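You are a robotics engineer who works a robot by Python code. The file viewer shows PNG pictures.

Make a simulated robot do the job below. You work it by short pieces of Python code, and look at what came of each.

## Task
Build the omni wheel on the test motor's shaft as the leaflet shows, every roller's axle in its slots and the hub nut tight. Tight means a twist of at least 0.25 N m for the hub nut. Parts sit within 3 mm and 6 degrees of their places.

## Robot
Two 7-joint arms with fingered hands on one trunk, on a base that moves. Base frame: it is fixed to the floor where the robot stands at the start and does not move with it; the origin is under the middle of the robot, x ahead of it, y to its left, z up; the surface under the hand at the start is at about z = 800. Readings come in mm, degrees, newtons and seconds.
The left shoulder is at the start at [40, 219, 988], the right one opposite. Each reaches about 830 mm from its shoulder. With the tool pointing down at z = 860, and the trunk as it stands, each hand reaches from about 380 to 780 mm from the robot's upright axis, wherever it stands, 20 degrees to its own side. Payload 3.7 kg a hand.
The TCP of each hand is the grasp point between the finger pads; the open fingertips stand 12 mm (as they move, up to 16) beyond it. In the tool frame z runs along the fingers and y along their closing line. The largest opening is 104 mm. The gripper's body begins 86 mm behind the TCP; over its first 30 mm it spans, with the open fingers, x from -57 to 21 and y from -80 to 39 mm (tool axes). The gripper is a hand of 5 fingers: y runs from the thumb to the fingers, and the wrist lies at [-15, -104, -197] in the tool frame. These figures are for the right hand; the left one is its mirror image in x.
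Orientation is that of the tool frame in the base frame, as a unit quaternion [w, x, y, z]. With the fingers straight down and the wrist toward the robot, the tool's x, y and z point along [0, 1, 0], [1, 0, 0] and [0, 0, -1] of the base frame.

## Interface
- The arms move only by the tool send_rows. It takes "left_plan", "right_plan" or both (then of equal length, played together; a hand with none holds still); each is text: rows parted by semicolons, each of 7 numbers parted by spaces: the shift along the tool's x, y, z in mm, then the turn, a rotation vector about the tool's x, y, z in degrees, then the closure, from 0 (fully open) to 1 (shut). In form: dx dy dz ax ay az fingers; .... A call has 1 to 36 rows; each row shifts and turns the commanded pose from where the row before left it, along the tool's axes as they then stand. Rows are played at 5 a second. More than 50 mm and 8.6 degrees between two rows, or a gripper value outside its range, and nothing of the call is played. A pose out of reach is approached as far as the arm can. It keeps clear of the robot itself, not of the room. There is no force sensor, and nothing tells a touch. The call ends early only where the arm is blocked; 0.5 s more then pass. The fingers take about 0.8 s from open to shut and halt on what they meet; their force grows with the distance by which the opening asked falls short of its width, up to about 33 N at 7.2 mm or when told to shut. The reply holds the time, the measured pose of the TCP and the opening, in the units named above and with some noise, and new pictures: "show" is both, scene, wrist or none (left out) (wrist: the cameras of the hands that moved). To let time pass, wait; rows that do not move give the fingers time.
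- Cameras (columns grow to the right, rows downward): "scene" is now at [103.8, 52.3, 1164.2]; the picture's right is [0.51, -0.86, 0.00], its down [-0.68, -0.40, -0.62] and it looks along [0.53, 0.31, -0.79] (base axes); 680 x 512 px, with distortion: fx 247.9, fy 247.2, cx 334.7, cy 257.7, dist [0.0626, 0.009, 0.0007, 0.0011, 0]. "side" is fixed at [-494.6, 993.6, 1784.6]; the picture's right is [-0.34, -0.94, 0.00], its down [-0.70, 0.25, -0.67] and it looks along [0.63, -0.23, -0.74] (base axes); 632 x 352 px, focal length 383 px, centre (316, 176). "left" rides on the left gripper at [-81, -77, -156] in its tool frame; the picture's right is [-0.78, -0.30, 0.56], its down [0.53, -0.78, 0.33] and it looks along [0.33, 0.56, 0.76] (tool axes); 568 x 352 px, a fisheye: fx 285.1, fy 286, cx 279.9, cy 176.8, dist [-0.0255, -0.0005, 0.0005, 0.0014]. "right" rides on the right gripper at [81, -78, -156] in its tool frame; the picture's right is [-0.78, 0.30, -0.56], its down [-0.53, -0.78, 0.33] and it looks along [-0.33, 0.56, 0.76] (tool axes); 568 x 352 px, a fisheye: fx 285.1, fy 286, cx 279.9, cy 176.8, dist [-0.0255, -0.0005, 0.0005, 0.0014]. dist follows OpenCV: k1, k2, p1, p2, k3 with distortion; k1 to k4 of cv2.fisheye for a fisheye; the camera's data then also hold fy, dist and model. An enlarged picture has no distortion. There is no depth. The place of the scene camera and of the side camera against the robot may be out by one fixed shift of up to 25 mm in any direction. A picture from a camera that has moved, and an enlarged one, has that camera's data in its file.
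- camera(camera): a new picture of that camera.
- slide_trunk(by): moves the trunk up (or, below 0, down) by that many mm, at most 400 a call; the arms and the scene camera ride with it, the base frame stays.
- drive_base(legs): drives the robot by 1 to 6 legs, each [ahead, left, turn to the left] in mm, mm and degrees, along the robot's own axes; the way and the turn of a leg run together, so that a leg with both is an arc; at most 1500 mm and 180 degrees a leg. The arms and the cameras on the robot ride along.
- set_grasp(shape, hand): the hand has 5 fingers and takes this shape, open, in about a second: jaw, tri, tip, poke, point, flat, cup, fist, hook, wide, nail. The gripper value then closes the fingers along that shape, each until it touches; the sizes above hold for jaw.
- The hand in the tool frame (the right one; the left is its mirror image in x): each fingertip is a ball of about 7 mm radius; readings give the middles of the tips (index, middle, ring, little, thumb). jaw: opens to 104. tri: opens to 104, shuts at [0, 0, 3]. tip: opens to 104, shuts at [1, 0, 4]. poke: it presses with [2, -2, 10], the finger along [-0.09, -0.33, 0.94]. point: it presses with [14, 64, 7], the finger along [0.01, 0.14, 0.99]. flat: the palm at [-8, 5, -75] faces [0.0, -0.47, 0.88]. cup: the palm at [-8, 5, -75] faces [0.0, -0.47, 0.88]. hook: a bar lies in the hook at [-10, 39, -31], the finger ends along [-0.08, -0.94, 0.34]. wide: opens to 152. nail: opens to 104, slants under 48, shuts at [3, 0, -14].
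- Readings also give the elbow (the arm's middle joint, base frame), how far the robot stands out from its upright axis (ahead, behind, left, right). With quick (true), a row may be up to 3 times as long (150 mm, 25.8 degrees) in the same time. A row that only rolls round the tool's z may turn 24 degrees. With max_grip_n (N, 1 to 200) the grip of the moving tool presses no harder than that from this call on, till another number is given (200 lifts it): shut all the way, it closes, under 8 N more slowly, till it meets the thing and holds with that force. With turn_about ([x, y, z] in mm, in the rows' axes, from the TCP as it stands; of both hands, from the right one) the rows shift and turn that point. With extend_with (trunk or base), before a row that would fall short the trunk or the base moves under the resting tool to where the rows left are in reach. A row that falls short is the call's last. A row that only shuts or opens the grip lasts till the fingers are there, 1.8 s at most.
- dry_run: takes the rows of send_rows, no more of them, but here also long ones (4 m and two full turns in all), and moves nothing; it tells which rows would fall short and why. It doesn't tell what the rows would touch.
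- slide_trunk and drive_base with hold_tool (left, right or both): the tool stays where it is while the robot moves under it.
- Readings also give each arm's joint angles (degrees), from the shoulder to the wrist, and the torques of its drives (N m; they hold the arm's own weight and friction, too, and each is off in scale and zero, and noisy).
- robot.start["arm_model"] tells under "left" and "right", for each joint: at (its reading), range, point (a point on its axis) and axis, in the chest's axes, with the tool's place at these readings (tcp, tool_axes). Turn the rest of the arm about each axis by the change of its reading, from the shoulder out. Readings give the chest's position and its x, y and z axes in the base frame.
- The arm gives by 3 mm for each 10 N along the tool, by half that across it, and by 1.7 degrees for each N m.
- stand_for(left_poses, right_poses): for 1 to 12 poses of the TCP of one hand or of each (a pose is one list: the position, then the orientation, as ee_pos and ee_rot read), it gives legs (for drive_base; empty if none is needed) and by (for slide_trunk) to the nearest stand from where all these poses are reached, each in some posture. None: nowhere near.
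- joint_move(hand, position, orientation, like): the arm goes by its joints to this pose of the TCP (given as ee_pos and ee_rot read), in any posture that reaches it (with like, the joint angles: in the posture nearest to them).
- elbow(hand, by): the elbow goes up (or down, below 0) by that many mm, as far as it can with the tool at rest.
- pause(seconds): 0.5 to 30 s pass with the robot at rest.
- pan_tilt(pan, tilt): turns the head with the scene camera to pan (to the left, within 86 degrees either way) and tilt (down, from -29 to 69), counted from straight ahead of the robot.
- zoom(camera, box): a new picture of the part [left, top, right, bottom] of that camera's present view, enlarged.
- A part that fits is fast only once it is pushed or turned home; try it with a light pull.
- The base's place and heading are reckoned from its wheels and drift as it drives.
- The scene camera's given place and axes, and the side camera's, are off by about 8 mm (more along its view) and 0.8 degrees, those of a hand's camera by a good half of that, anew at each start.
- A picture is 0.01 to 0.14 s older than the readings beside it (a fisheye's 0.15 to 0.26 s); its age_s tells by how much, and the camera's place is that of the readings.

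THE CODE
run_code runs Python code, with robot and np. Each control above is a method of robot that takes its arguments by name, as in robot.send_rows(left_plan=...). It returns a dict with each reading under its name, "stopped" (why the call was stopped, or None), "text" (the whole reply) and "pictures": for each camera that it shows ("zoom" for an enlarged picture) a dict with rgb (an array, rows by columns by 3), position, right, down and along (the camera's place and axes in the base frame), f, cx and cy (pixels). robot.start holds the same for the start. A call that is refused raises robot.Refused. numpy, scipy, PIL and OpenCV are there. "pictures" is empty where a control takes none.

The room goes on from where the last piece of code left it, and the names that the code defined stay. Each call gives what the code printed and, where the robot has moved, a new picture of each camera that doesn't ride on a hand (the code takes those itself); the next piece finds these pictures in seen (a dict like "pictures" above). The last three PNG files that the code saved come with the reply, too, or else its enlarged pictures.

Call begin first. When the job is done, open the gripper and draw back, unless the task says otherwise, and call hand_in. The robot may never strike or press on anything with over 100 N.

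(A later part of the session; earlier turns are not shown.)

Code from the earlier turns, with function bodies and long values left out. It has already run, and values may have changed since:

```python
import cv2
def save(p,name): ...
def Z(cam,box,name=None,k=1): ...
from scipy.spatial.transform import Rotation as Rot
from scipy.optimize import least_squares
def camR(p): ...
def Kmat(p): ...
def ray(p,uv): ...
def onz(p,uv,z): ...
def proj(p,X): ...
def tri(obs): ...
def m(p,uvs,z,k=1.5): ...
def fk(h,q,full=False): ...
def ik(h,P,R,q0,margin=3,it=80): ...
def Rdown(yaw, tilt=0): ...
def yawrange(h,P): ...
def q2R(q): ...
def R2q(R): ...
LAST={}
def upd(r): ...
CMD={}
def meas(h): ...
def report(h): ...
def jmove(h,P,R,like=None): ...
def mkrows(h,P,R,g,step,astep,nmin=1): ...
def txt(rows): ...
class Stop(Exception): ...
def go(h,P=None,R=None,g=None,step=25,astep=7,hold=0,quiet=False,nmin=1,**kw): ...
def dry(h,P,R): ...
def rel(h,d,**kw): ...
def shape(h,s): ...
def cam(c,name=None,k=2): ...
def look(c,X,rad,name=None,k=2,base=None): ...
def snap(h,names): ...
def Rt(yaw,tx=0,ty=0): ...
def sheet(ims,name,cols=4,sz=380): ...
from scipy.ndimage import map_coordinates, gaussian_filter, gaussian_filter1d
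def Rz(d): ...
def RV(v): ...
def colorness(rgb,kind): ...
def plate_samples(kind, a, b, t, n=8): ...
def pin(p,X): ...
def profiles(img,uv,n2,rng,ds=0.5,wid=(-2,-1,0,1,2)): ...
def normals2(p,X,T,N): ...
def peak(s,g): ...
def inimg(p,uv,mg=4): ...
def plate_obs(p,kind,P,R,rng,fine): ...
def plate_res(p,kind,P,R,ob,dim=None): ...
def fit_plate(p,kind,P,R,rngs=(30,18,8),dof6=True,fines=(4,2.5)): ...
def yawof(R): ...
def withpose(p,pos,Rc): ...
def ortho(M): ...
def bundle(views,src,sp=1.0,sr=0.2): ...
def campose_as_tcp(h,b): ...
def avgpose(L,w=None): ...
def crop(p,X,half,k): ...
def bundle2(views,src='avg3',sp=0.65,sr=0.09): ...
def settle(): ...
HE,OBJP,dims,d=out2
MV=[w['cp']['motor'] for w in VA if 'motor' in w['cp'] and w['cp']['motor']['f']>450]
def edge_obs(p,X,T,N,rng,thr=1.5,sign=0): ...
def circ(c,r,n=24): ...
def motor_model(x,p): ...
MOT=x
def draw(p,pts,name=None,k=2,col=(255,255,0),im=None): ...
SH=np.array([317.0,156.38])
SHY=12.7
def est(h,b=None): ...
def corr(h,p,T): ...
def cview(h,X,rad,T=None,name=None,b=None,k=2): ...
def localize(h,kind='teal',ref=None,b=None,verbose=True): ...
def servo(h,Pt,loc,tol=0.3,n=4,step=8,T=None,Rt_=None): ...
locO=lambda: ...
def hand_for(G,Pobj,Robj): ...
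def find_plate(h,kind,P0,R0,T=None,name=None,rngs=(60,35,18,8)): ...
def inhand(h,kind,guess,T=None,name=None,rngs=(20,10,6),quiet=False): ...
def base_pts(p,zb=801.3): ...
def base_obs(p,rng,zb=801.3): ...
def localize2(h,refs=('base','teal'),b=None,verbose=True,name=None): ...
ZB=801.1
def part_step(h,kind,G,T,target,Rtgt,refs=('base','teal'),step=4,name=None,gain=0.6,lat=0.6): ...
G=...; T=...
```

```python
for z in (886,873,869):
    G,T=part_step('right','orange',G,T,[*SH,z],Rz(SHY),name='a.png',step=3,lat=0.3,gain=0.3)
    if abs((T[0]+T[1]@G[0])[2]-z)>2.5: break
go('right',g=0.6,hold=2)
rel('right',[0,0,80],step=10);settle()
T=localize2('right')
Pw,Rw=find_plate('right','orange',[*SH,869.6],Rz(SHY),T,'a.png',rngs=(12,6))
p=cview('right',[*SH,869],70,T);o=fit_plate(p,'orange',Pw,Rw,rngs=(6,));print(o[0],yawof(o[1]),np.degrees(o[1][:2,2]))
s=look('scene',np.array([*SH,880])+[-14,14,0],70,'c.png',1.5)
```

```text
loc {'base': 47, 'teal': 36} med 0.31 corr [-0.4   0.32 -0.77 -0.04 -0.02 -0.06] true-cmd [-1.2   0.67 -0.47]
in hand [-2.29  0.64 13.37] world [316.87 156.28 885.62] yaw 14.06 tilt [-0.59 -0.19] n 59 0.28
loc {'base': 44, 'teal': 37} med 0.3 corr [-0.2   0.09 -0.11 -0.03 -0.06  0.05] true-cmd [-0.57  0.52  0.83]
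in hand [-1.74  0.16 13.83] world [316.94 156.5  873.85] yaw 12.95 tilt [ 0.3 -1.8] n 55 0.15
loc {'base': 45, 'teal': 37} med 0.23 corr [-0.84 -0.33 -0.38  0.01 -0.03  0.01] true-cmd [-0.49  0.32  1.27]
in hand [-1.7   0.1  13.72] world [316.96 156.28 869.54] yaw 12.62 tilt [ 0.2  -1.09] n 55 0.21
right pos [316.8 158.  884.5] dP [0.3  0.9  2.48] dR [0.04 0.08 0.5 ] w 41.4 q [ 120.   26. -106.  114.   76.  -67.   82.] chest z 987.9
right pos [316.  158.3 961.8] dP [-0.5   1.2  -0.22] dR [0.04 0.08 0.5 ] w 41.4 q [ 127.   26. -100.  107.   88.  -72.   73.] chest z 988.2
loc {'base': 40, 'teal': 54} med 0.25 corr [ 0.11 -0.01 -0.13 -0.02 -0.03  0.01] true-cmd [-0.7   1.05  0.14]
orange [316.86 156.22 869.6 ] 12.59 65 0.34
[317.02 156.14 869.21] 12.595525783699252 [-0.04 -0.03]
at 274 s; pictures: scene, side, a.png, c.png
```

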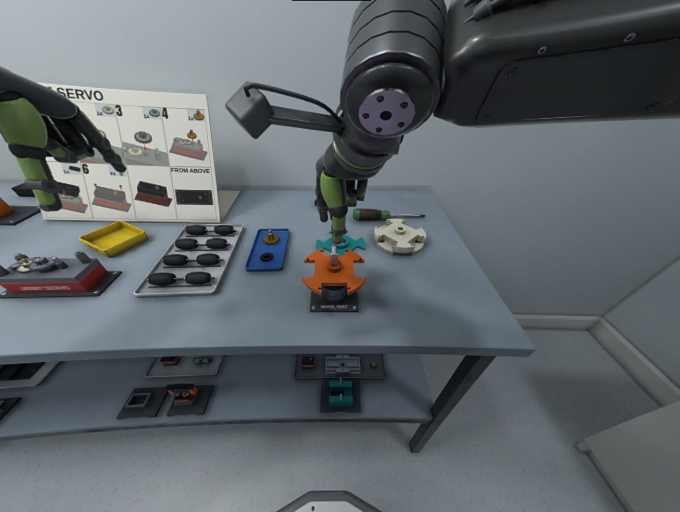

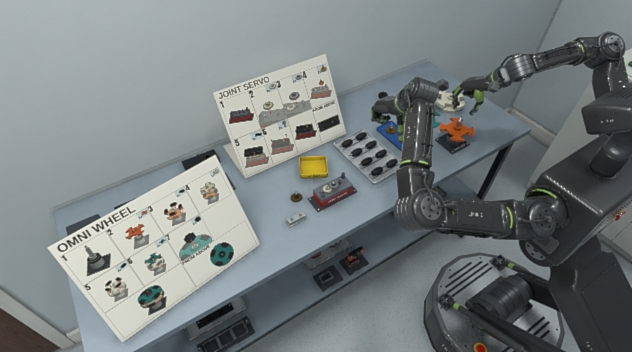

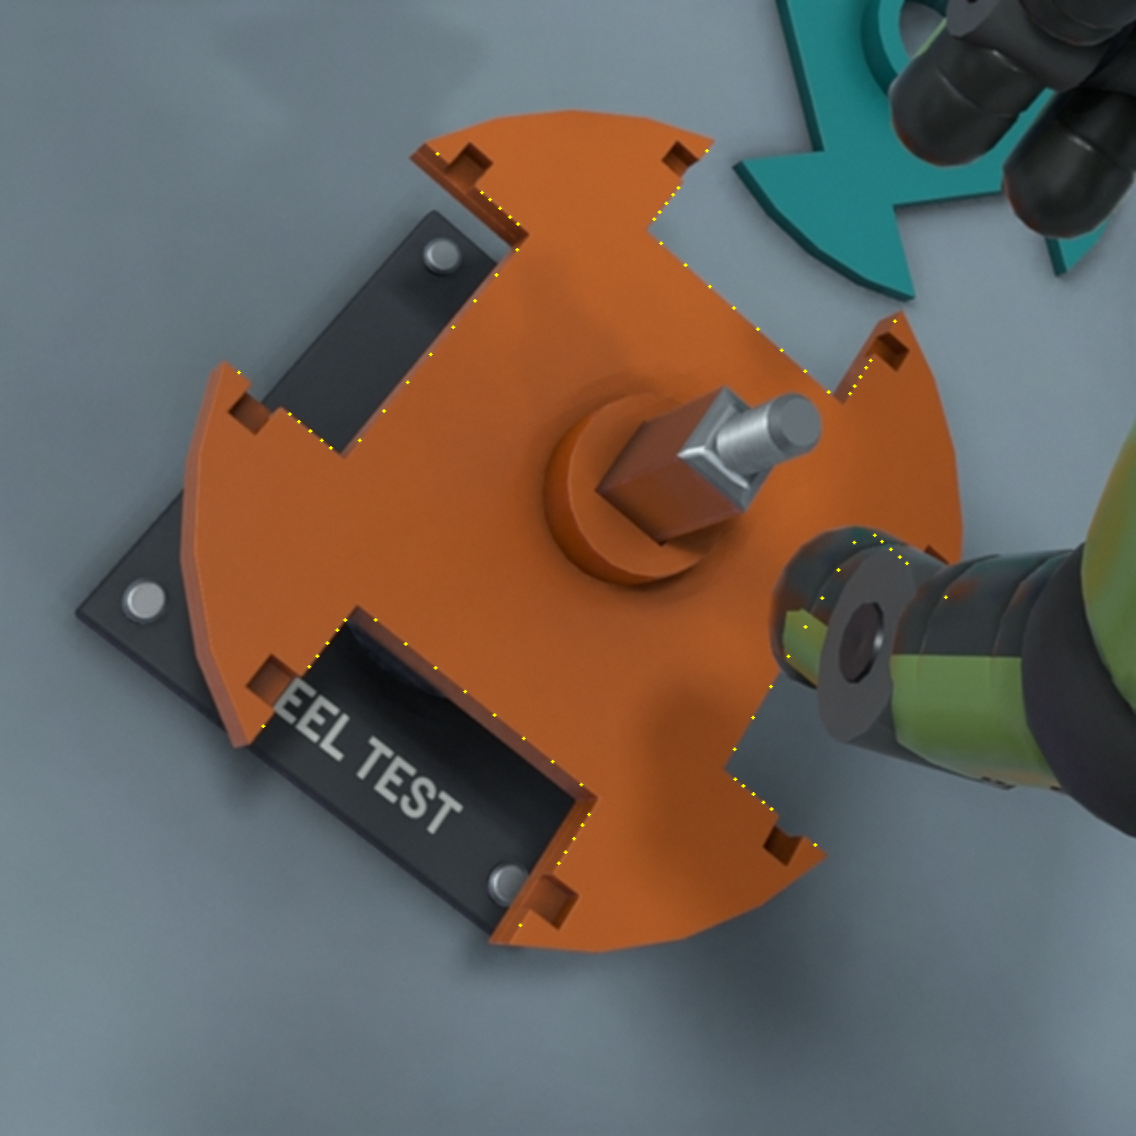

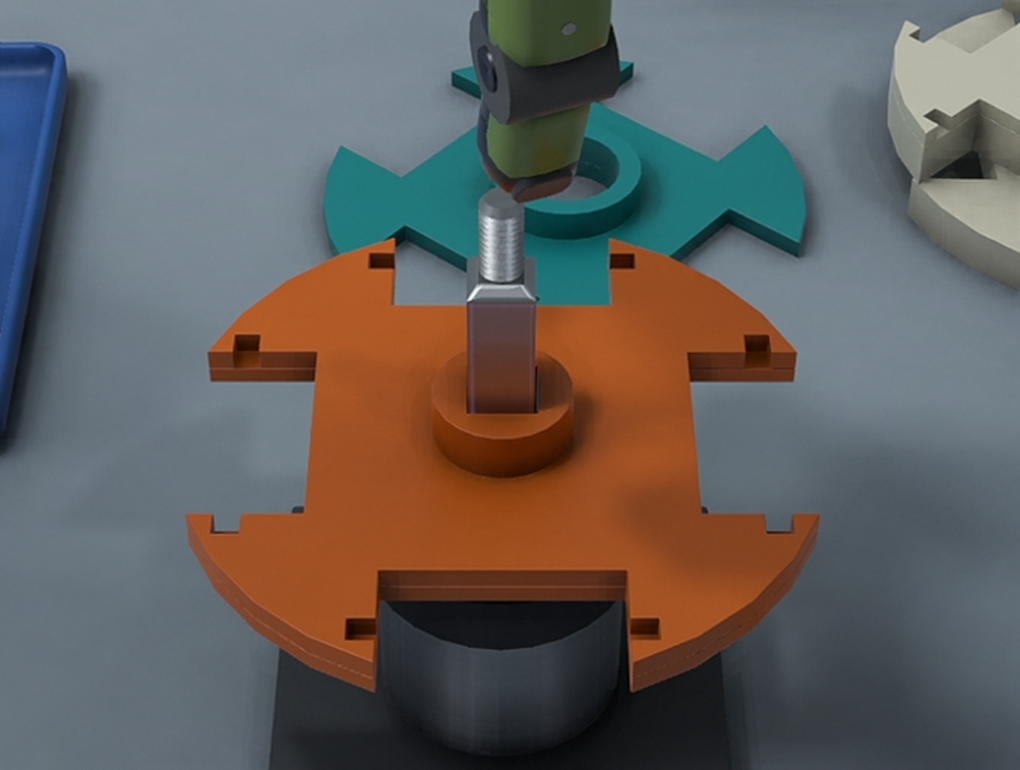

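```python
OBJP['orange']=(np.array([317.0,156.2,869.3]),Rz(12.6))
go('right',[380,-80,1000],Rt(20),step=30,quiet=True)
shape('left','tri')
RV_=[]
for P,R in [([280,470,900],Rt(12.6)),([300,450,900],Rt(-40)),([270,440,900],Rt(50)),([330,500,930],Rt(12.6))]:
    t=dry('left',P,R)
    if not t.startswith('every row'): print('skip',P,t[:200]); continue
    go('left',P,R,g=0.3,step=25);settle()
    b=cam('left');T=est('left',b)
    RV_.append(cview('left',[287,430,815],33,T,b=b))
sheet([p['rgb'] for p in RV_],'a.png',2,568)
cam('left','b.png')
ptray=cview('left',[355,480,815],125,T,'c.png')
```

```text
left pos [278.8 469.3 901.9] dP [-1.2 -0.7  1.9] dR [ 0.09 -0.07  0.15] w 72.1 q [ 117.   67. -101.  112.   78.  -73.   47.] chest z 987.6
left pos [299.2 448.3 897.4] dP [-0.8 -1.7 -2.6] dR [ 0.21  0.1  -0.2 ] w 72.1 q [108.  62. -94.  92. 114. -68. -24.] chest z 984.6
left pos [271.  438.9 899.1] dP [ 1.  -1.1 -0.9] dR [ 0.07 -0.15 -0.13] w 72.1 q [ 120.   53. -106.  115.   73.  -95.   95.] chest z 988.7
left pos [331.  501.8 931.7] dP [1.  1.8 1.7] dR [-0.25  0.05 -0.1 ] w 72.1 q [ 118.   59. -102.   94.   84.  -71.   36.] chest z 986.8
at 288 s; pictures: scene, side, a.png, b.png, c.png
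```

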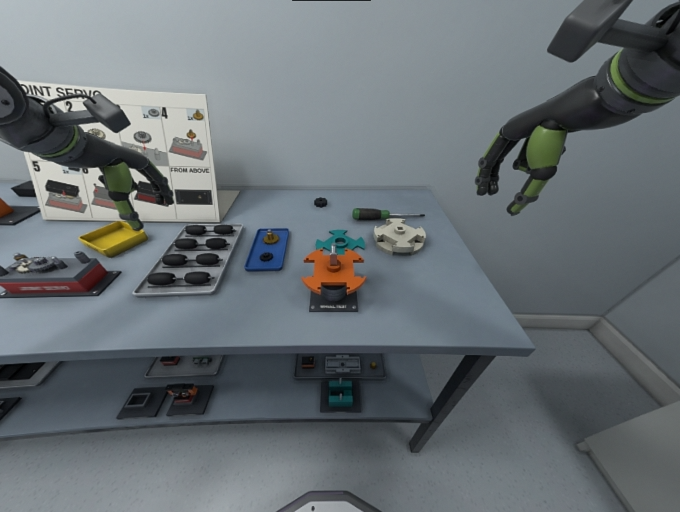

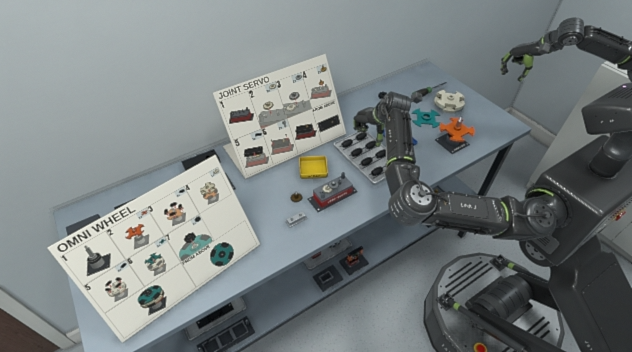

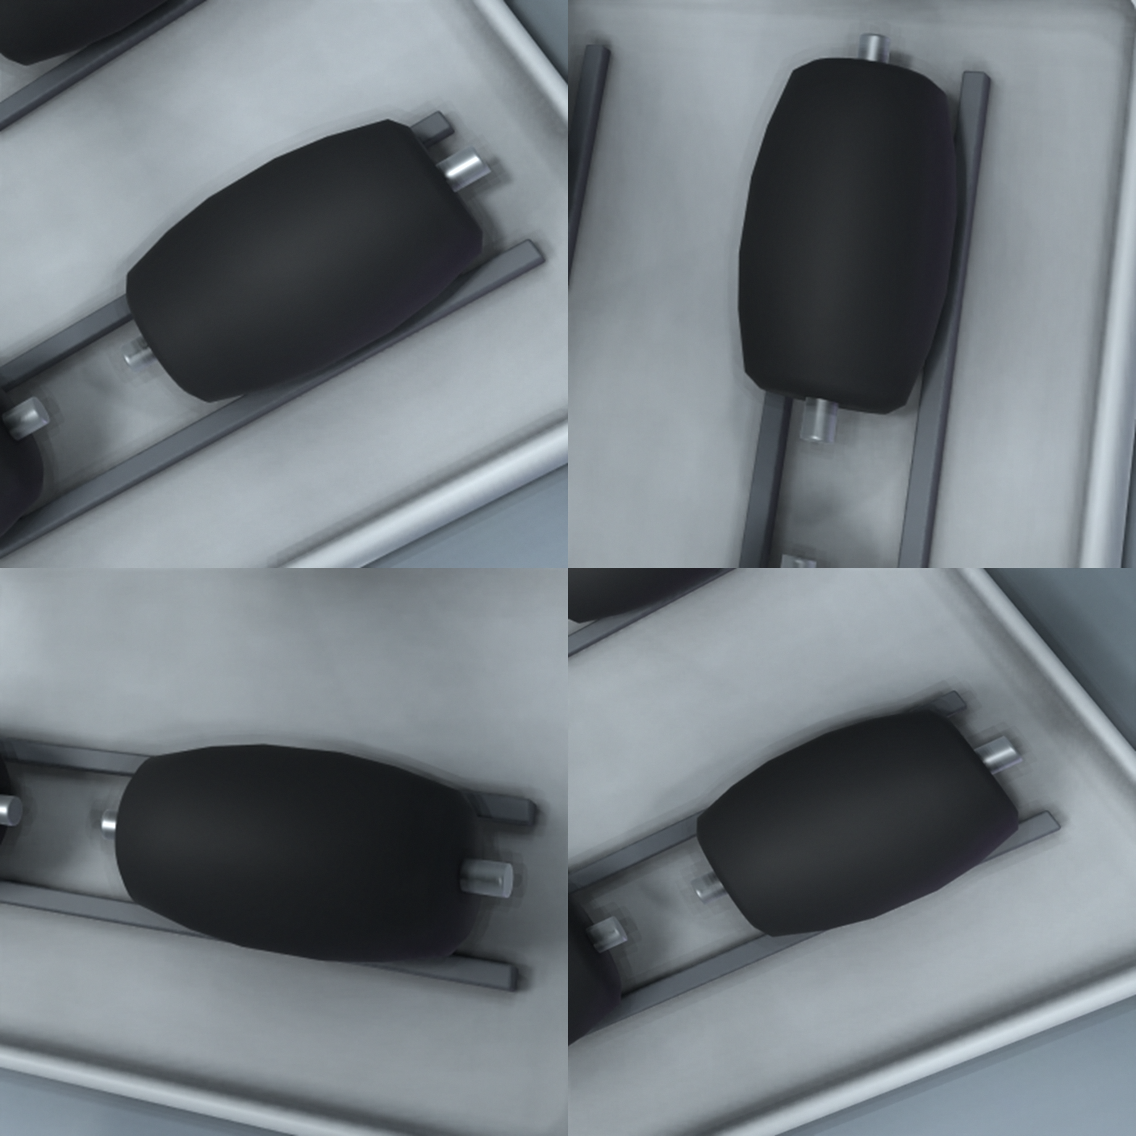

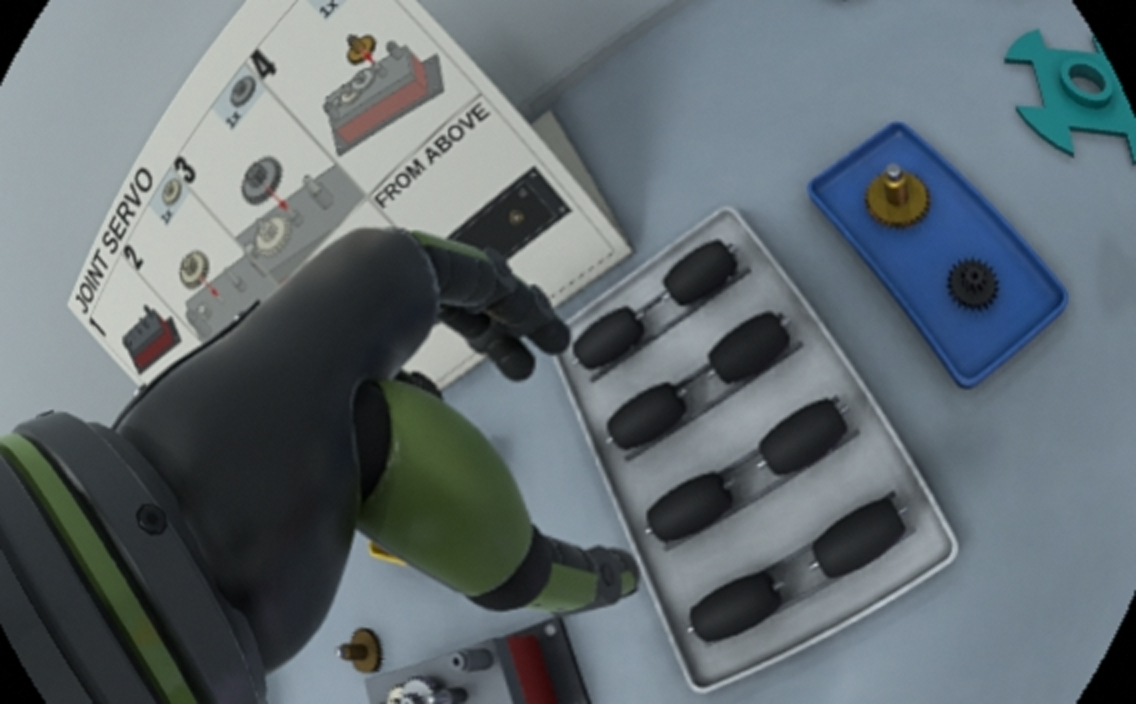

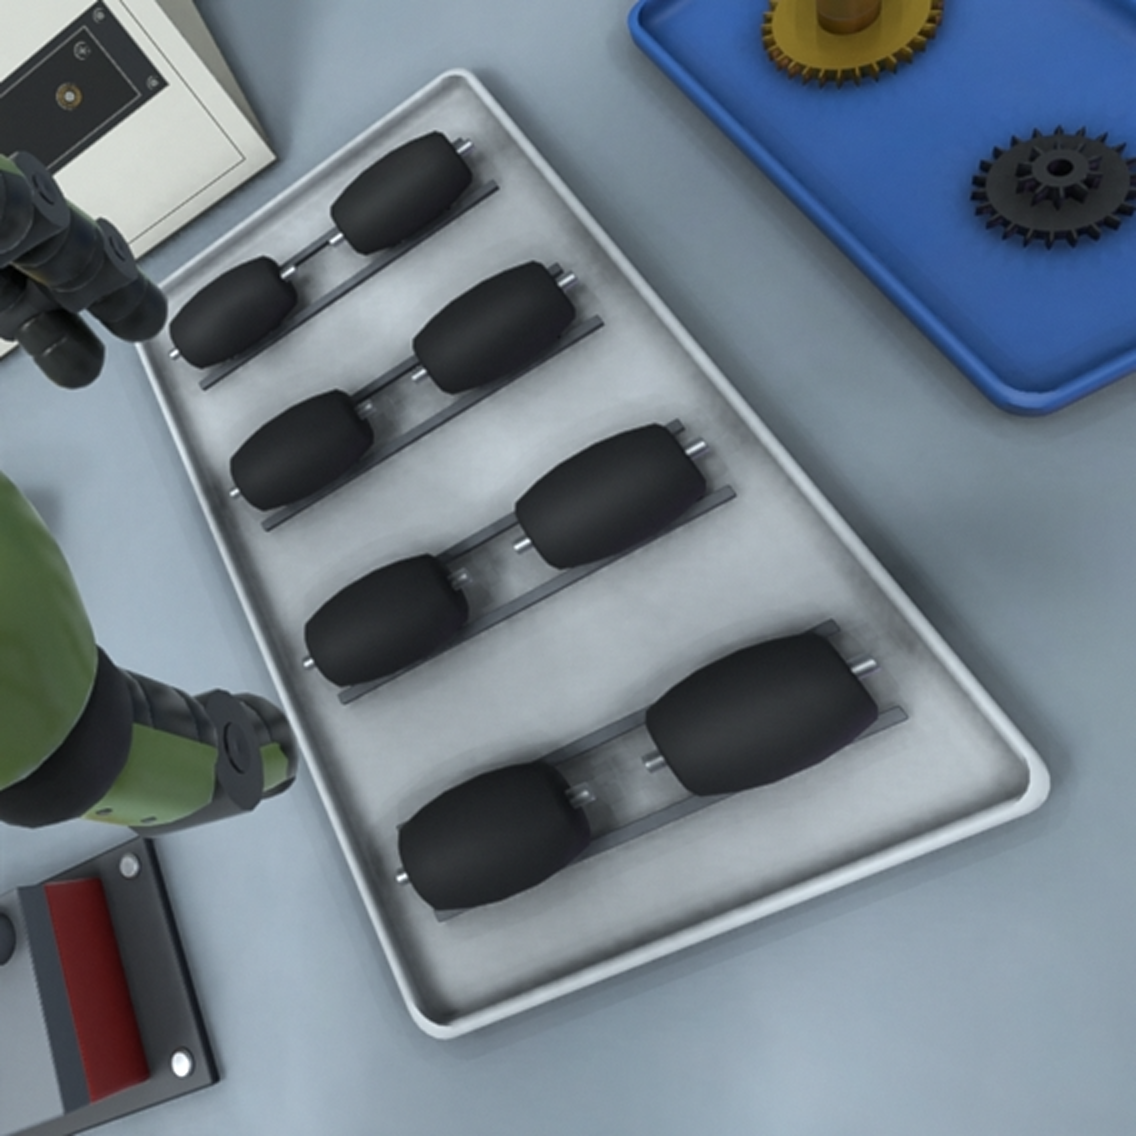

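```python
from scipy.spatial import ConvexHull
PROF=np.array([18.7,20.3,12.3,12.0,11.0,9.5,8.3])  # s3,s4,r0..r4
NT=72
def roller_pts(prof):
    s3,s4=prof[:2];r=prof[2:]
    S=np.array([-s4,-s3,-2*s3/3,-s3/3,0,s3/3,2*s3/3,s3,s4]);Rr=np.r_[r[::-1],r[1:]]
    a=np.arange(NT)*2*np.pi/NT
    return np.stack([np.repeat(S,NT),np.outer(Rr,np.cos(a)).ravel(),np.outer(Rr,np.sin(a)).ravel()],1)
def axframe(a):
    a=a/np.linalg.norm(a);y=np.cross([0,0,1.],a) if abs(a[2])<0.9 else np.cross([0,1.,0],a);y/=np.linalg.norm(y);return np.c_[a,y,np.cross(a,y)]
def roller_sil(p,P,R,prof,n=120):
    X=roller_pts(prof);uv=pin(p,X@R.T+P);hv=ConvexHull(uv).vertices;A,B=hv,np.roll(hv,-1)
    L=np.linalg.norm(uv[B]-uv[A],axis=1);cs=np.r_[0,np.cumsum(L)];t=(np.arange(n)+.5)/n*cs[-1];j=np.searchsorted(cs,t)-1;w=(t-cs[j])/L[j]
    tg=(uv[B]-uv[A])[j]/L[j,None];n2=np.c_[tg[:,1],-tg[:,0]];u=uv[A[j]]*(1-w[:,None])+uv[B[j]]*w[:,None]
    n2*=np.sign(((u-uv.mean(0))*n2).sum(1))[:,None]
    return A[j],B[j],w,u,n2
def roller_obs(p,P,R,prof,rng):
    A,B,w,u,n2=roller_sil(p,P,R,prof)
    if 'mx' not in p: p['sm']=gaussian_filter(p['rgb'].astype(float),(0.7,0.7,0));p['mx']=p['sm'].max(2)
    s,pr=profiles(p['mx'],u,n2,rng+4,wid=(-1,0,1));pr=pr[...,0]
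    g=gaussian_filter1d(pr,1.5,axis=1,order=1)*2
    inside=np.roll(pr,6,1);outside=np.roll(pr,-6,1)
    g=np.where((inside<70)&(outside>inside+22),g,0)
    g=g/(np.maximum(outside,60)/60)**0.7
    dd,st,ok=peak(s[7:-7],g[:,7:-7]);e=u+dd[:,None]*n2;ok&=(st>3)&inimg(p,e)
    o=e+4*n2;c=np.stack([map_coordinates(p['sm'][...,k],[o[:,1],o[:,0]],order=1,mode='nearest') for k in range(3)],1)
    ok&=~((c[:,1]>c[:,2]*1.3)&(c[:,1]>c[:,0]*1.08))
    return A[ok],B[ok],w[ok],e[ok],n2[ok]
def roller_res(p,P,R,prof,o,X=None):
    X=roller_pts(prof) if X is None else X
    A,B,w,e,n2=o;Y=X[A]*(1-w[:,None])+X[B]*w[:,None]
    return ((pin(p,Y@R.T+P)-e)*n2).sum(1)
def fit_roller(ps,P,R,rngs=(30,15,8,4,2.5),wz=0.02,wr=(0.02,0.02),wp=0.02):
    P0=np.array(P,float);R0=R;X=roller_pts(PROF);x=np.zeros(5)
    mk=lambda x:(P0+x[:3],R0@RV([0,x[3],x[4]]))
    for rng in rngs:
        O=[roller_obs(p,*mk(x),PROF,rng) for p in ps];c=max(0.5,rng/6)
        def f(x):
            r=np.concatenate([roller_res(p,*mk(x),PROF,o,X) for p,o in zip(ps,O)])
            return np.r_[np.sign(r)*c*np.sqrt(np.log1p((r/c)**2)),x*[wp,wp,max(wz,wp),wr[0],wr[1]]]
        s=least_squares(f,x);x=s.x
    r=[roller_res(p,*mk(x),PROF,o,X) for p,o in zip(ps,O)]
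    return (*mk(x),[int((np.abs(a)<1).sum()) for a in r],O)
R0=axframe(Rz(102.6)[:,0])
each=[fit_roller([p],[287,430,815],R0,rngs=(50,30,15,8,4),wz=3,wr=(3,.02)) for p in RV_]
for e in each: print(e[0],yawof(e[1]),e[2])
# joint fit of the profile, one pose, small per-view shifts
x=np.zeros(4+7+12);Pm=np.mean([e[0] for e in each],0);x[11:]=np.concatenate([e[0]-Pm for e in each])
for rng in (8,4,3,2.5):
    mk=lambda x,i:(Pm+x[:3]+x[11+3*i:14+3*i],Rz(x[3])@R0,PROF+x[4:11])
    O=[roller_obs(p,*mk(x,i),rng) for i,p in enumerate(RV_)]
    f=lambda x:np.r_[np.concatenate([roller_res(p,*mk(x,i),o) for i,(p,o) in enumerate(zip(RV_,O))])/0.4,x[11:]/0.4]
    s=least_squares(f,x,loss='soft_l1');x=s.x
print(Pm+x[:3],102.6+x[3],PROF+x[4:11],x[11:],np.median(np.abs(s.fun))*.4)
PROF=PROF+x[4:11];RP0=Pm+x[:3]
def drawroller(p,P,R,name=None,k=2,im=None):
    u=roller_sil(p,P,R,PROF,60)[3]
    if im is None: im=cv2.resize(p['rgb'],None,fx=k,fy=k,interpolation=cv2.INTER_CUBIC)
    for a in u: cv2.circle(im,(int(round(((a[0]+.5)*k-.5)*16)),int(round(((a[1]+.5)*k-.5)*16))),20,(255,255,0),-1,cv2.LINE_AA,4)
    return draw(p,[P+25.5*R[:,0],P-25.5*R[:,0]],name,k,(255,0,0),im)
sheet([drawroller(p,RP0+x[11+3*i:14+3*i],Rz(x[3])@R0,k=1) for i,p in enumerate(RV_)],'a.png',2,568)
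ROL=[]
for uv in [(762,712),(495,835),(610,495),(385,620),(493,328),(302,450),(400,193),(233,312)]:
    e=fit_roller([ptray],m(ptray,[uv],RP0[2],2),R0,rngs=(12,6,3,2.5),wz=5,wr=(5,.02));print(e[0],yawof(e[1]),e[2]);ROL.append(e[:2])
print('leaflet foot',m(ptray,[(275,158),(135,258)],801,2))
```

```text
[284.47 425.26 815.05] 100.9346984659226 [30]
[287.26 425.06 815.15] 103.4371585057119 [50]
[286.99 426.47 815.05] 105.28184437345222 [47]
[285.11 423.87 815.04] 105.38049541508502 [47]
[285.93 425.14 815.41] 104.3998837068748 [19.54 21.05 12.84 12.68 11.58  9.79  7.79] [-0.92 -0.2  -0.23  0.55  0.41 -0.41  0.53  0.21  0.4  -0.38 -0.44  0.23] 0.20953748927798144
[285.66 424.73 815.39] 104.5244764816294 [119]
[269.08 488.97 815.39] 104.4087807647271 [108]
[340.06 438.74 815.42] 104.1071753677749 [94]
[323.52 503.01 815.38] 104.1462984234385 [88]
[394.54 452.86 815.39] 104.30485036550814 [95]
[377.98 517.08 815.38] 104.11976260785714 [102]
[449.04 466.93 815.39] 104.45079549951205 [93]
[432.41 531.11 815.39] 103.96147246737222 [100]
leaflet foot [[495.34 509.6  801.  ]
 [481.17 574.22 801.  ]]
at 288 s; pictures: a.png
```

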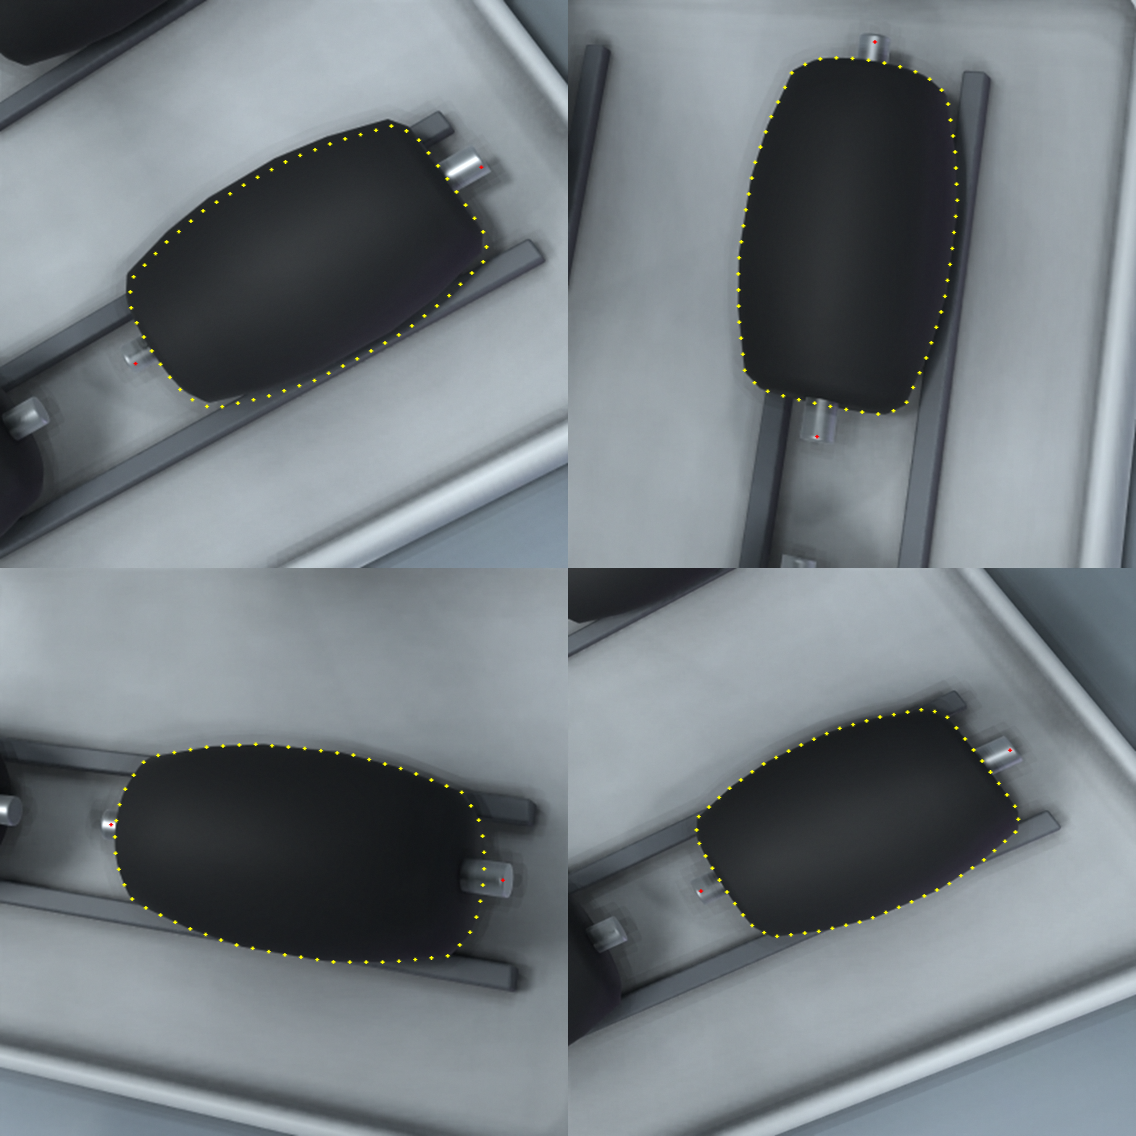

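```python
R0=axframe(Rz(104.4)[:,0]);Pm=np.array([286.2,425.2,815.4])
each=[fit_roller([p],Pm,R0,rngs=(15,8,4),wz=3,wr=(3,.02)) for p in RV_]
for e in each: print(e[0],yawof(e[1]),e[2])
x=np.zeros(23);Pm=np.mean([e[0] for e in each],0);x[11:]=np.concatenate([e[0]-Pm for e in each])
for rng in (4,3,2.5,2.5):
    mk=lambda x,i:(Pm+x[:3]+x[11+3*i:14+3*i],Rz(x[3])@R0,PROF+x[4:11])
    O=[roller_obs(p,*mk(x,i),rng) for i,p in enumerate(RV_)]
    f=lambda x:np.r_[np.concatenate([roller_res(p,*mk(x,i),o) for i,(p,o) in enumerate(zip(RV_,O))])/0.4,x[11:]/0.4]
    s=least_squares(f,x,loss='soft_l1');x=s.x
print(Pm+x[:3],104.4+x[3],PROF+x[4:11],x[11:],np.median(np.abs(s.fun))*.4,[len(o[0]) for o in O])
PROF=PROF+x[4:11];RP0=Pm+x[:3]
sheet([drawroller(p,RP0+x[11+3*i:14+3*i],Rz(x[3])@R0,k=1) for i,p in enumerate(RV_)],'a.png',2,568)
p=RV_[1];sh=RP0+x[14:17]
for uv in [(860,37),(887,37),(858,58),(888,60),(802,440),(835,442)]:
    print((onz(p,[(uv[0]-568,uv[1])],sh[2])-sh)@(Rz(x[3])@R0))
```

```text
[285.85 425.14 815.58] 104.50491001689986 [74]
[286.42 425.56 815.11] 104.35026285617032 [78]
[286.45 425.46 815.59] 104.48907272150599 [89]
[285.55 424.71 815.54] 104.47571009093394 [105]
[286.03 425.14 815.9 ] 104.4596313550114 [19.53 21.03 12.85 12.66 11.55  9.78  7.76] [-0.29 -0.08  0.08  0.34  0.43 -0.62  0.42  0.09  0.21 -0.5  -0.46  0.07] 0.15175225692750915 [77, 78, 92, 110]
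[-25.96  -1.98   0.  ]
[-26.18   1.61   0.  ]
[-23.1   -1.84   0.  ]
[-23.1    2.17   0.  ]
[26.26 -1.8   0.  ]
[25.74  2.39  0.  ]
at 288 s; pictures: a.png
```

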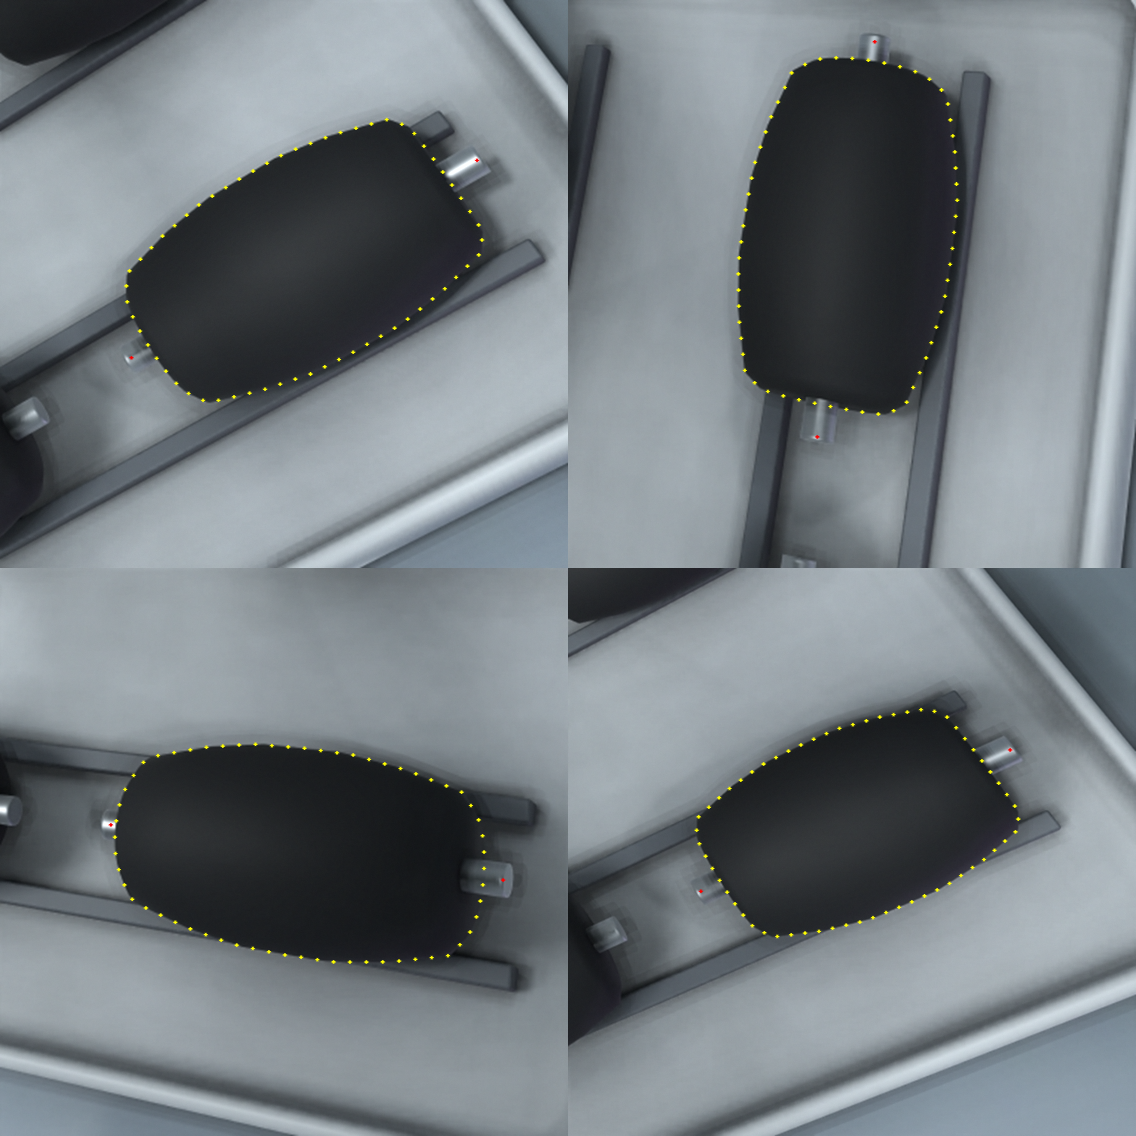

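```python
def seat(ang,z): return np.array([317.0+48.8*np.cos(np.radians(ang)),156.2+48.8*np.sin(np.radians(ang)),z])
def wrap(a): return (a+180)%360-180
def place_R(ang,inside,tilt): return Rdown(wrap(ang),tilt) if inside else Rdown(wrap(ang+180),-tilt)
for ang,z in [(12.6,867),(102.6,867),(192.6,867),(282.6,867),(57.6,895),(147.6,895),(237.6,895),(327.6,895)]:
    for inside in (1,0):
        R=place_R(ang,inside,28)
        if abs(wrap(ang+(0 if inside else 180)))>140: continue
        t=dry('left',seat(ang,z),R);print(ang,'thumb in' if inside else 'thumb out',t.split('\n')[0][:260])
```

```text
12.6 thumb in every row is in reach
102.6 thumb in every row is in reach
102.6 thumb out every row is in reach
192.6 thumb out every row is in reach
282.6 thumb in every row is in reach
282.6 thumb out left hand would fall short: row 10, 11, 12 (row 10: the arm would meet the robot's body; short by 10.0 mm and 2.0 degrees; no clear posture reaches the last pose from here; it does with the base 0.0 mm ahead and -200.0 to the left; it does with the tool turned
57.6 thumb in every row is in reach
57.6 thumb out every row is in reach
147.6 thumb out every row is in reach
237.6 thumb in every row is in reach
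237.6 thumb out every row is in reach
327.6 thumb in every row is in reach
at 288 s; pictures: scene, side
```

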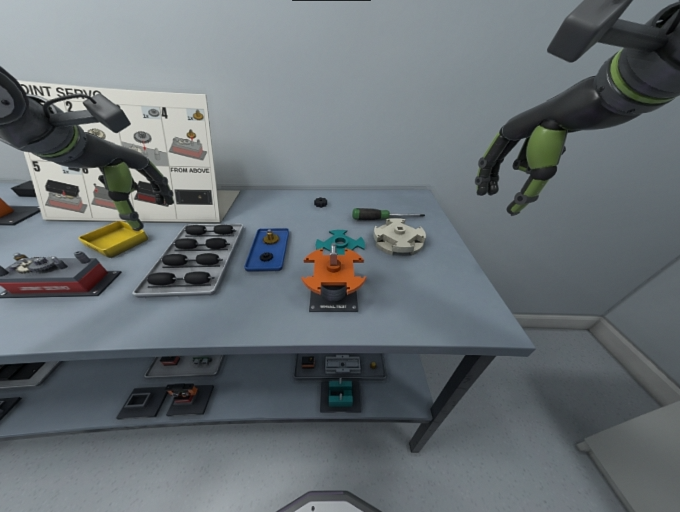

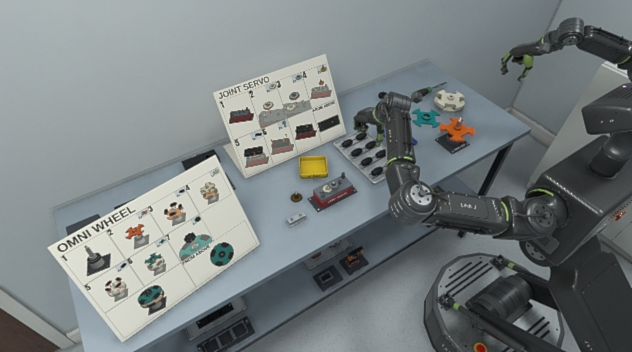

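```python
ROL=[(P+[0.35,0.4,0.3],axframe(Rz(104.3)[:,0])) for P,R in ROL]
Rr=Rz(14.3)
print((m(ptray,[(450,1022),(1030,795),(450,75),(140,300)],809,2)-ROL[0][0])@Rr)
def see_roller(h,P,R,T=None,rngs=(15,8,4,2.5),name=None,**kw):
    b=cam(h);T=est(h,b) if T is None else T
    p=cview(h,P,32,T,b=b);e=fit_roller([p],P,R,rngs=rngs,**kw)
    if name: drawroller(p,e[0],e[1],name)
    return e[0],e[1],e[2],T
def approach_roller(i):
    P,R=ROL[i];Rh=Rdown(14.3)
    tgt=P-Rh@np.array([0,0.8,3.5])
    go('left',tgt+[0,0,75],Rh,g=0.65,step=30,quiet=True)
    go('left',tgt+[0,0,24],step=15,quiet=True);settle()
    Pm,Rm,n,T=see_roller('left',P,R,wz=3,wr=(3,.02),name='a.png')
    print('roller',Pm,yawof(Rm),n,'true-cmd',T[0]-CMD['left'][0])
    tgt=Pm-Rh@np.array([0,0.8,3.5])
    go('left',CMD['left'][0]+tgt-T[0],step=6,quiet=True);settle()
    Pm,Rm,n,T=see_roller('left',Pm,Rm,wz=3,wr=(3,.02),name='b.png')
    print('roller in tool',T[1].T@(Pm-T[0]),n)
    return T[1].T@(Pm-T[0]),T[1].T@Rm
GR=approach_roller(0)
```

```text
[[-31.56  97.21  -6.69]
 [-31.62 -34.25  -6.69]
 [200.07 -33.65  -6.69]
 [201.22  98.03  -6.69]]
roller [286.83 424.89 815.9 ] 104.53982701486515 [65] true-cmd [ 0.15  0.76 -1.42]
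roller in tool [1.73 0.21 5.39] [58]
at 293 s; pictures: scene, side, a.png, b.png
```

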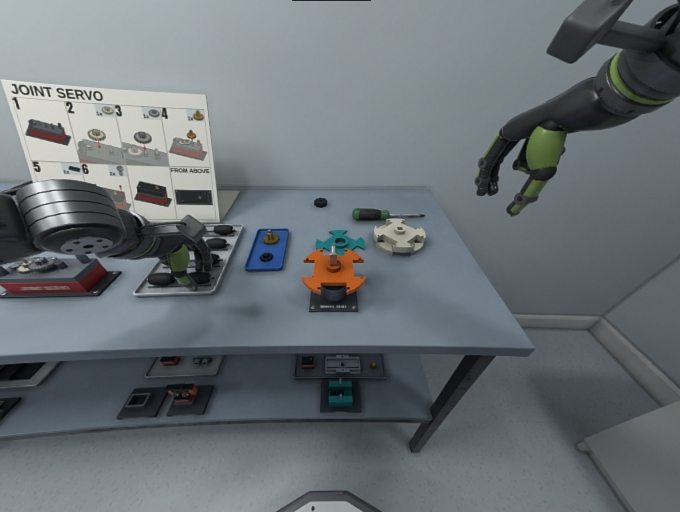

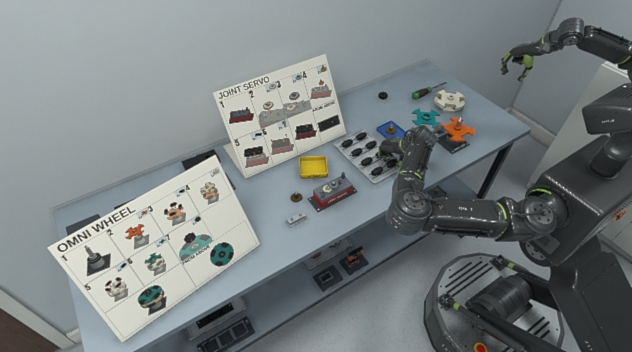

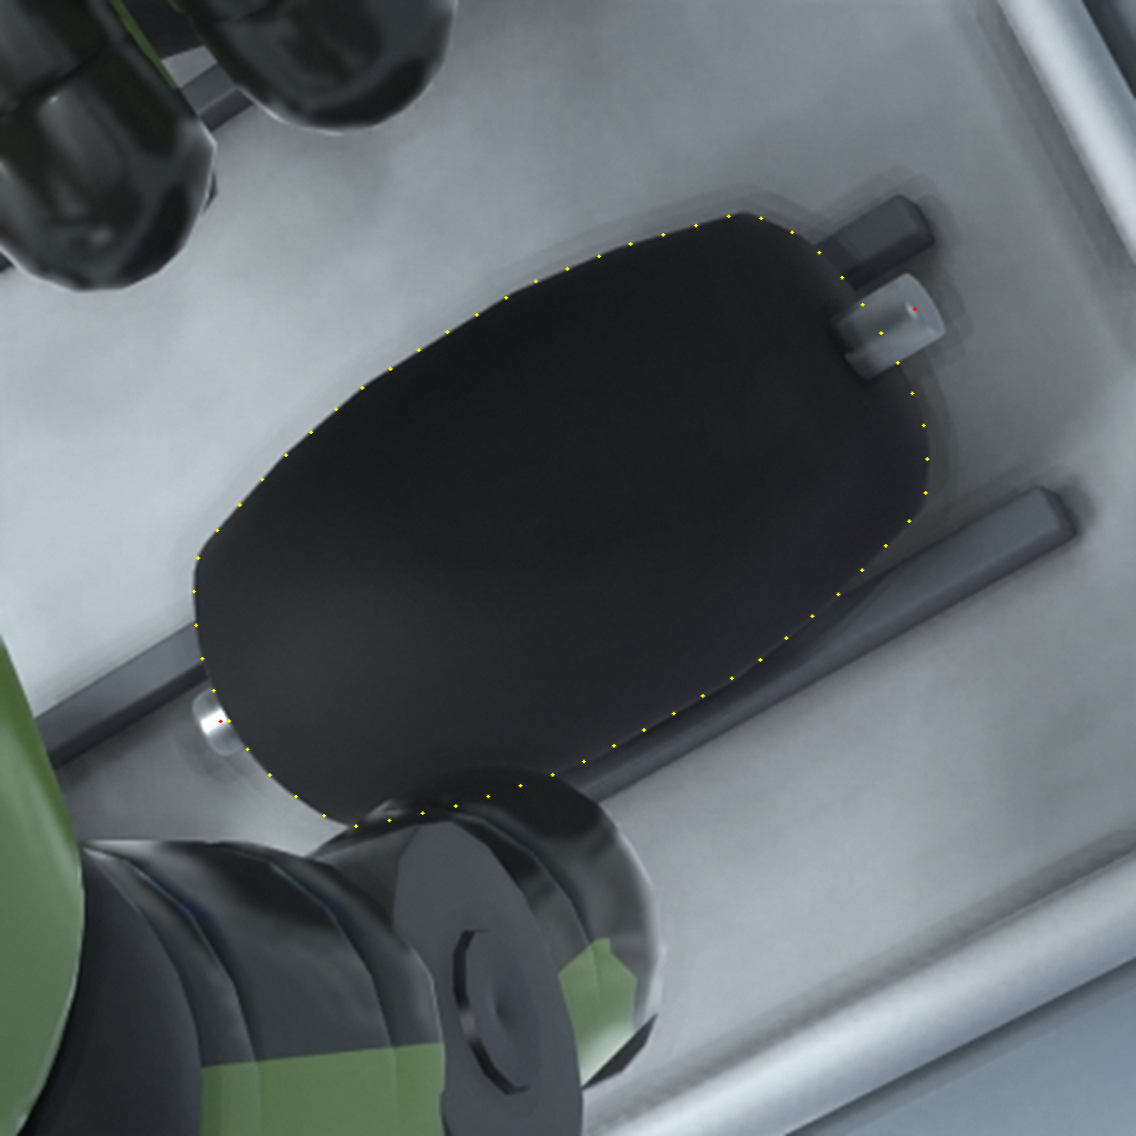

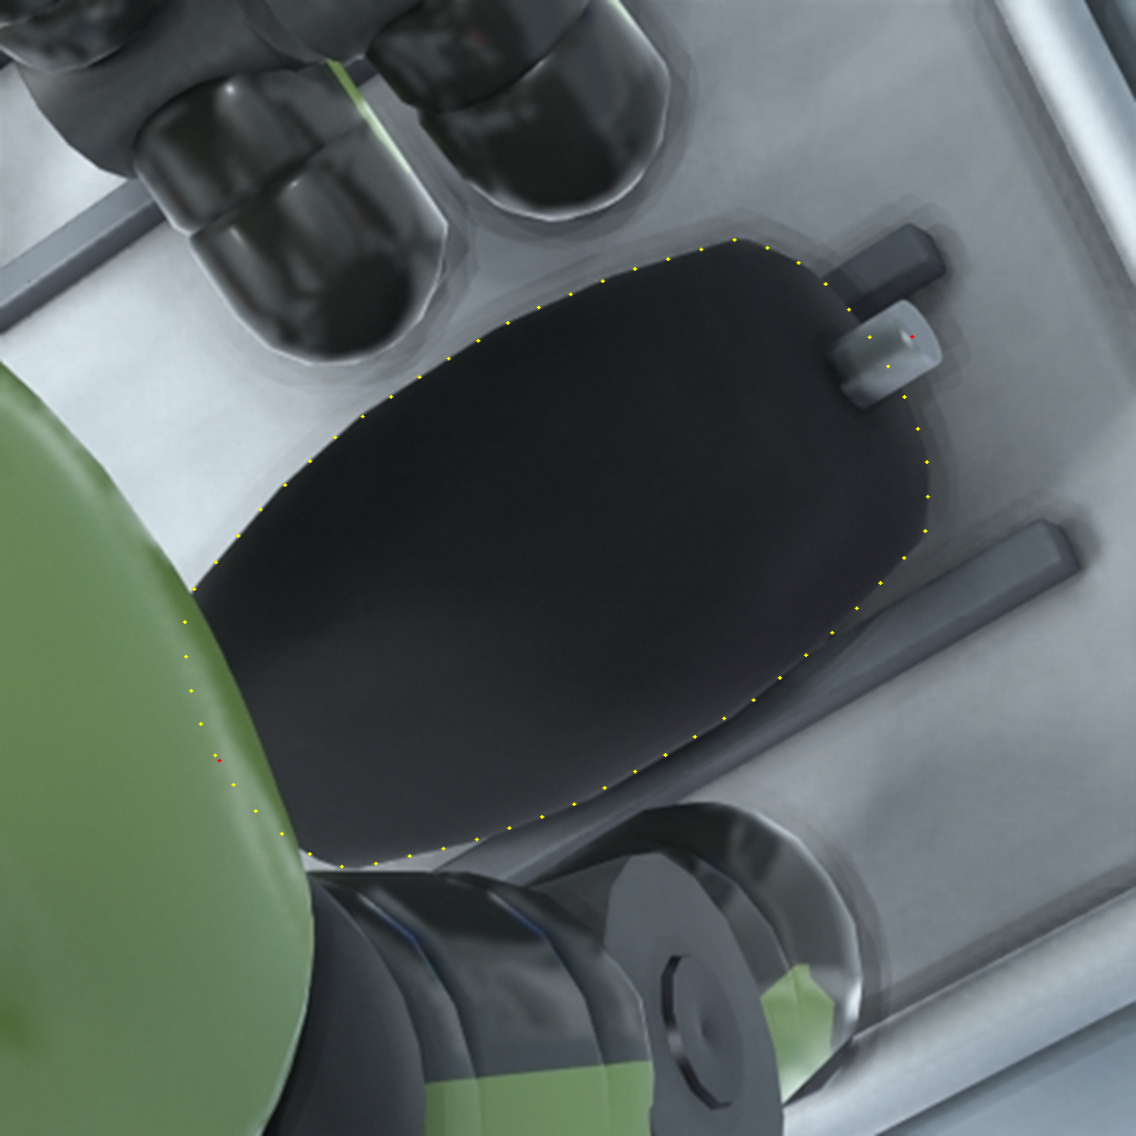

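```python
GT=np.array([0,0.8,3.8])
def center_roller(GR,n=2):
    for k in range(n):
        e=GR[0]-GT
        if np.abs(e).max()<0.6: break
        go('left',CMD['left'][0]+CMD['left'][1]@e*0.8,step=3,quiet=True);settle()
        GR=hand_roller(GR,wz=3,wr=(3,.02))
    return GR
def hand_roller(GR,name='b.png',rngs=(15,8,4,2.5),**kw):
    b=cam('left');T=est('left',b)
    Pm,Rm,n,T=see_roller('left',T[0]+T[1]@GR[0],T[1]@GR[1],T,name=name,rngs=rngs,**kw)
    G=(T[1].T@(Pm-T[0]),T[1].T@Rm);print('roller in tool',G[0],'axis',np.degrees(G[1][1:,0]),n,'w',LAST['left_width']);return G
go('left',g=0.69,quiet=True)
GR=center_roller(GR)
go('left',g=1.0,hold=3,max_grip_n=5);print(LAST['left_fingertips'])
rel('left',[0,0,40],step=6,quiet=True);settle();print(LAST['left_fingertips'])
GR=hand_roller(GR,wp=0.3,wr=(.1,.1))
```

```text
roller in tool [2.48 1.25 5.41] axis [ 3.3 -0. ] [26] w 32.1
roller in tool [2.11 0.56 5.32] axis [ 4.25 -0.04] [17] w 32.5
left pos [285.3 425.3 816.7] dP [ 0.34 -1.87 -1.56] dR [ 0.09 -0.07 -0.24] w 22.1 q [ 110.   62. -109.  118.   64.  -66.   64.] chest z 986.5
[[-9.5, 17.0, 3.8], [8.9, 16.0, 4.2], [25.1, -7.4, -61.9], [36.0, -8.0, -66.7], [-0.4, -18.3, 2.6]]
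[[-9.5, 17.0, 3.8], [8.9, 16.0, 4.2], [25.0, -5.1, -64.8], [36.9, -5.4, -68.6], [-0.4, -18.3, 2.6]]
roller in tool [-0.82 -0.1   0.45] axis [-0.49 -1.19] [49] w 22.1
at 300 s; pictures: scene, side, b.png
```

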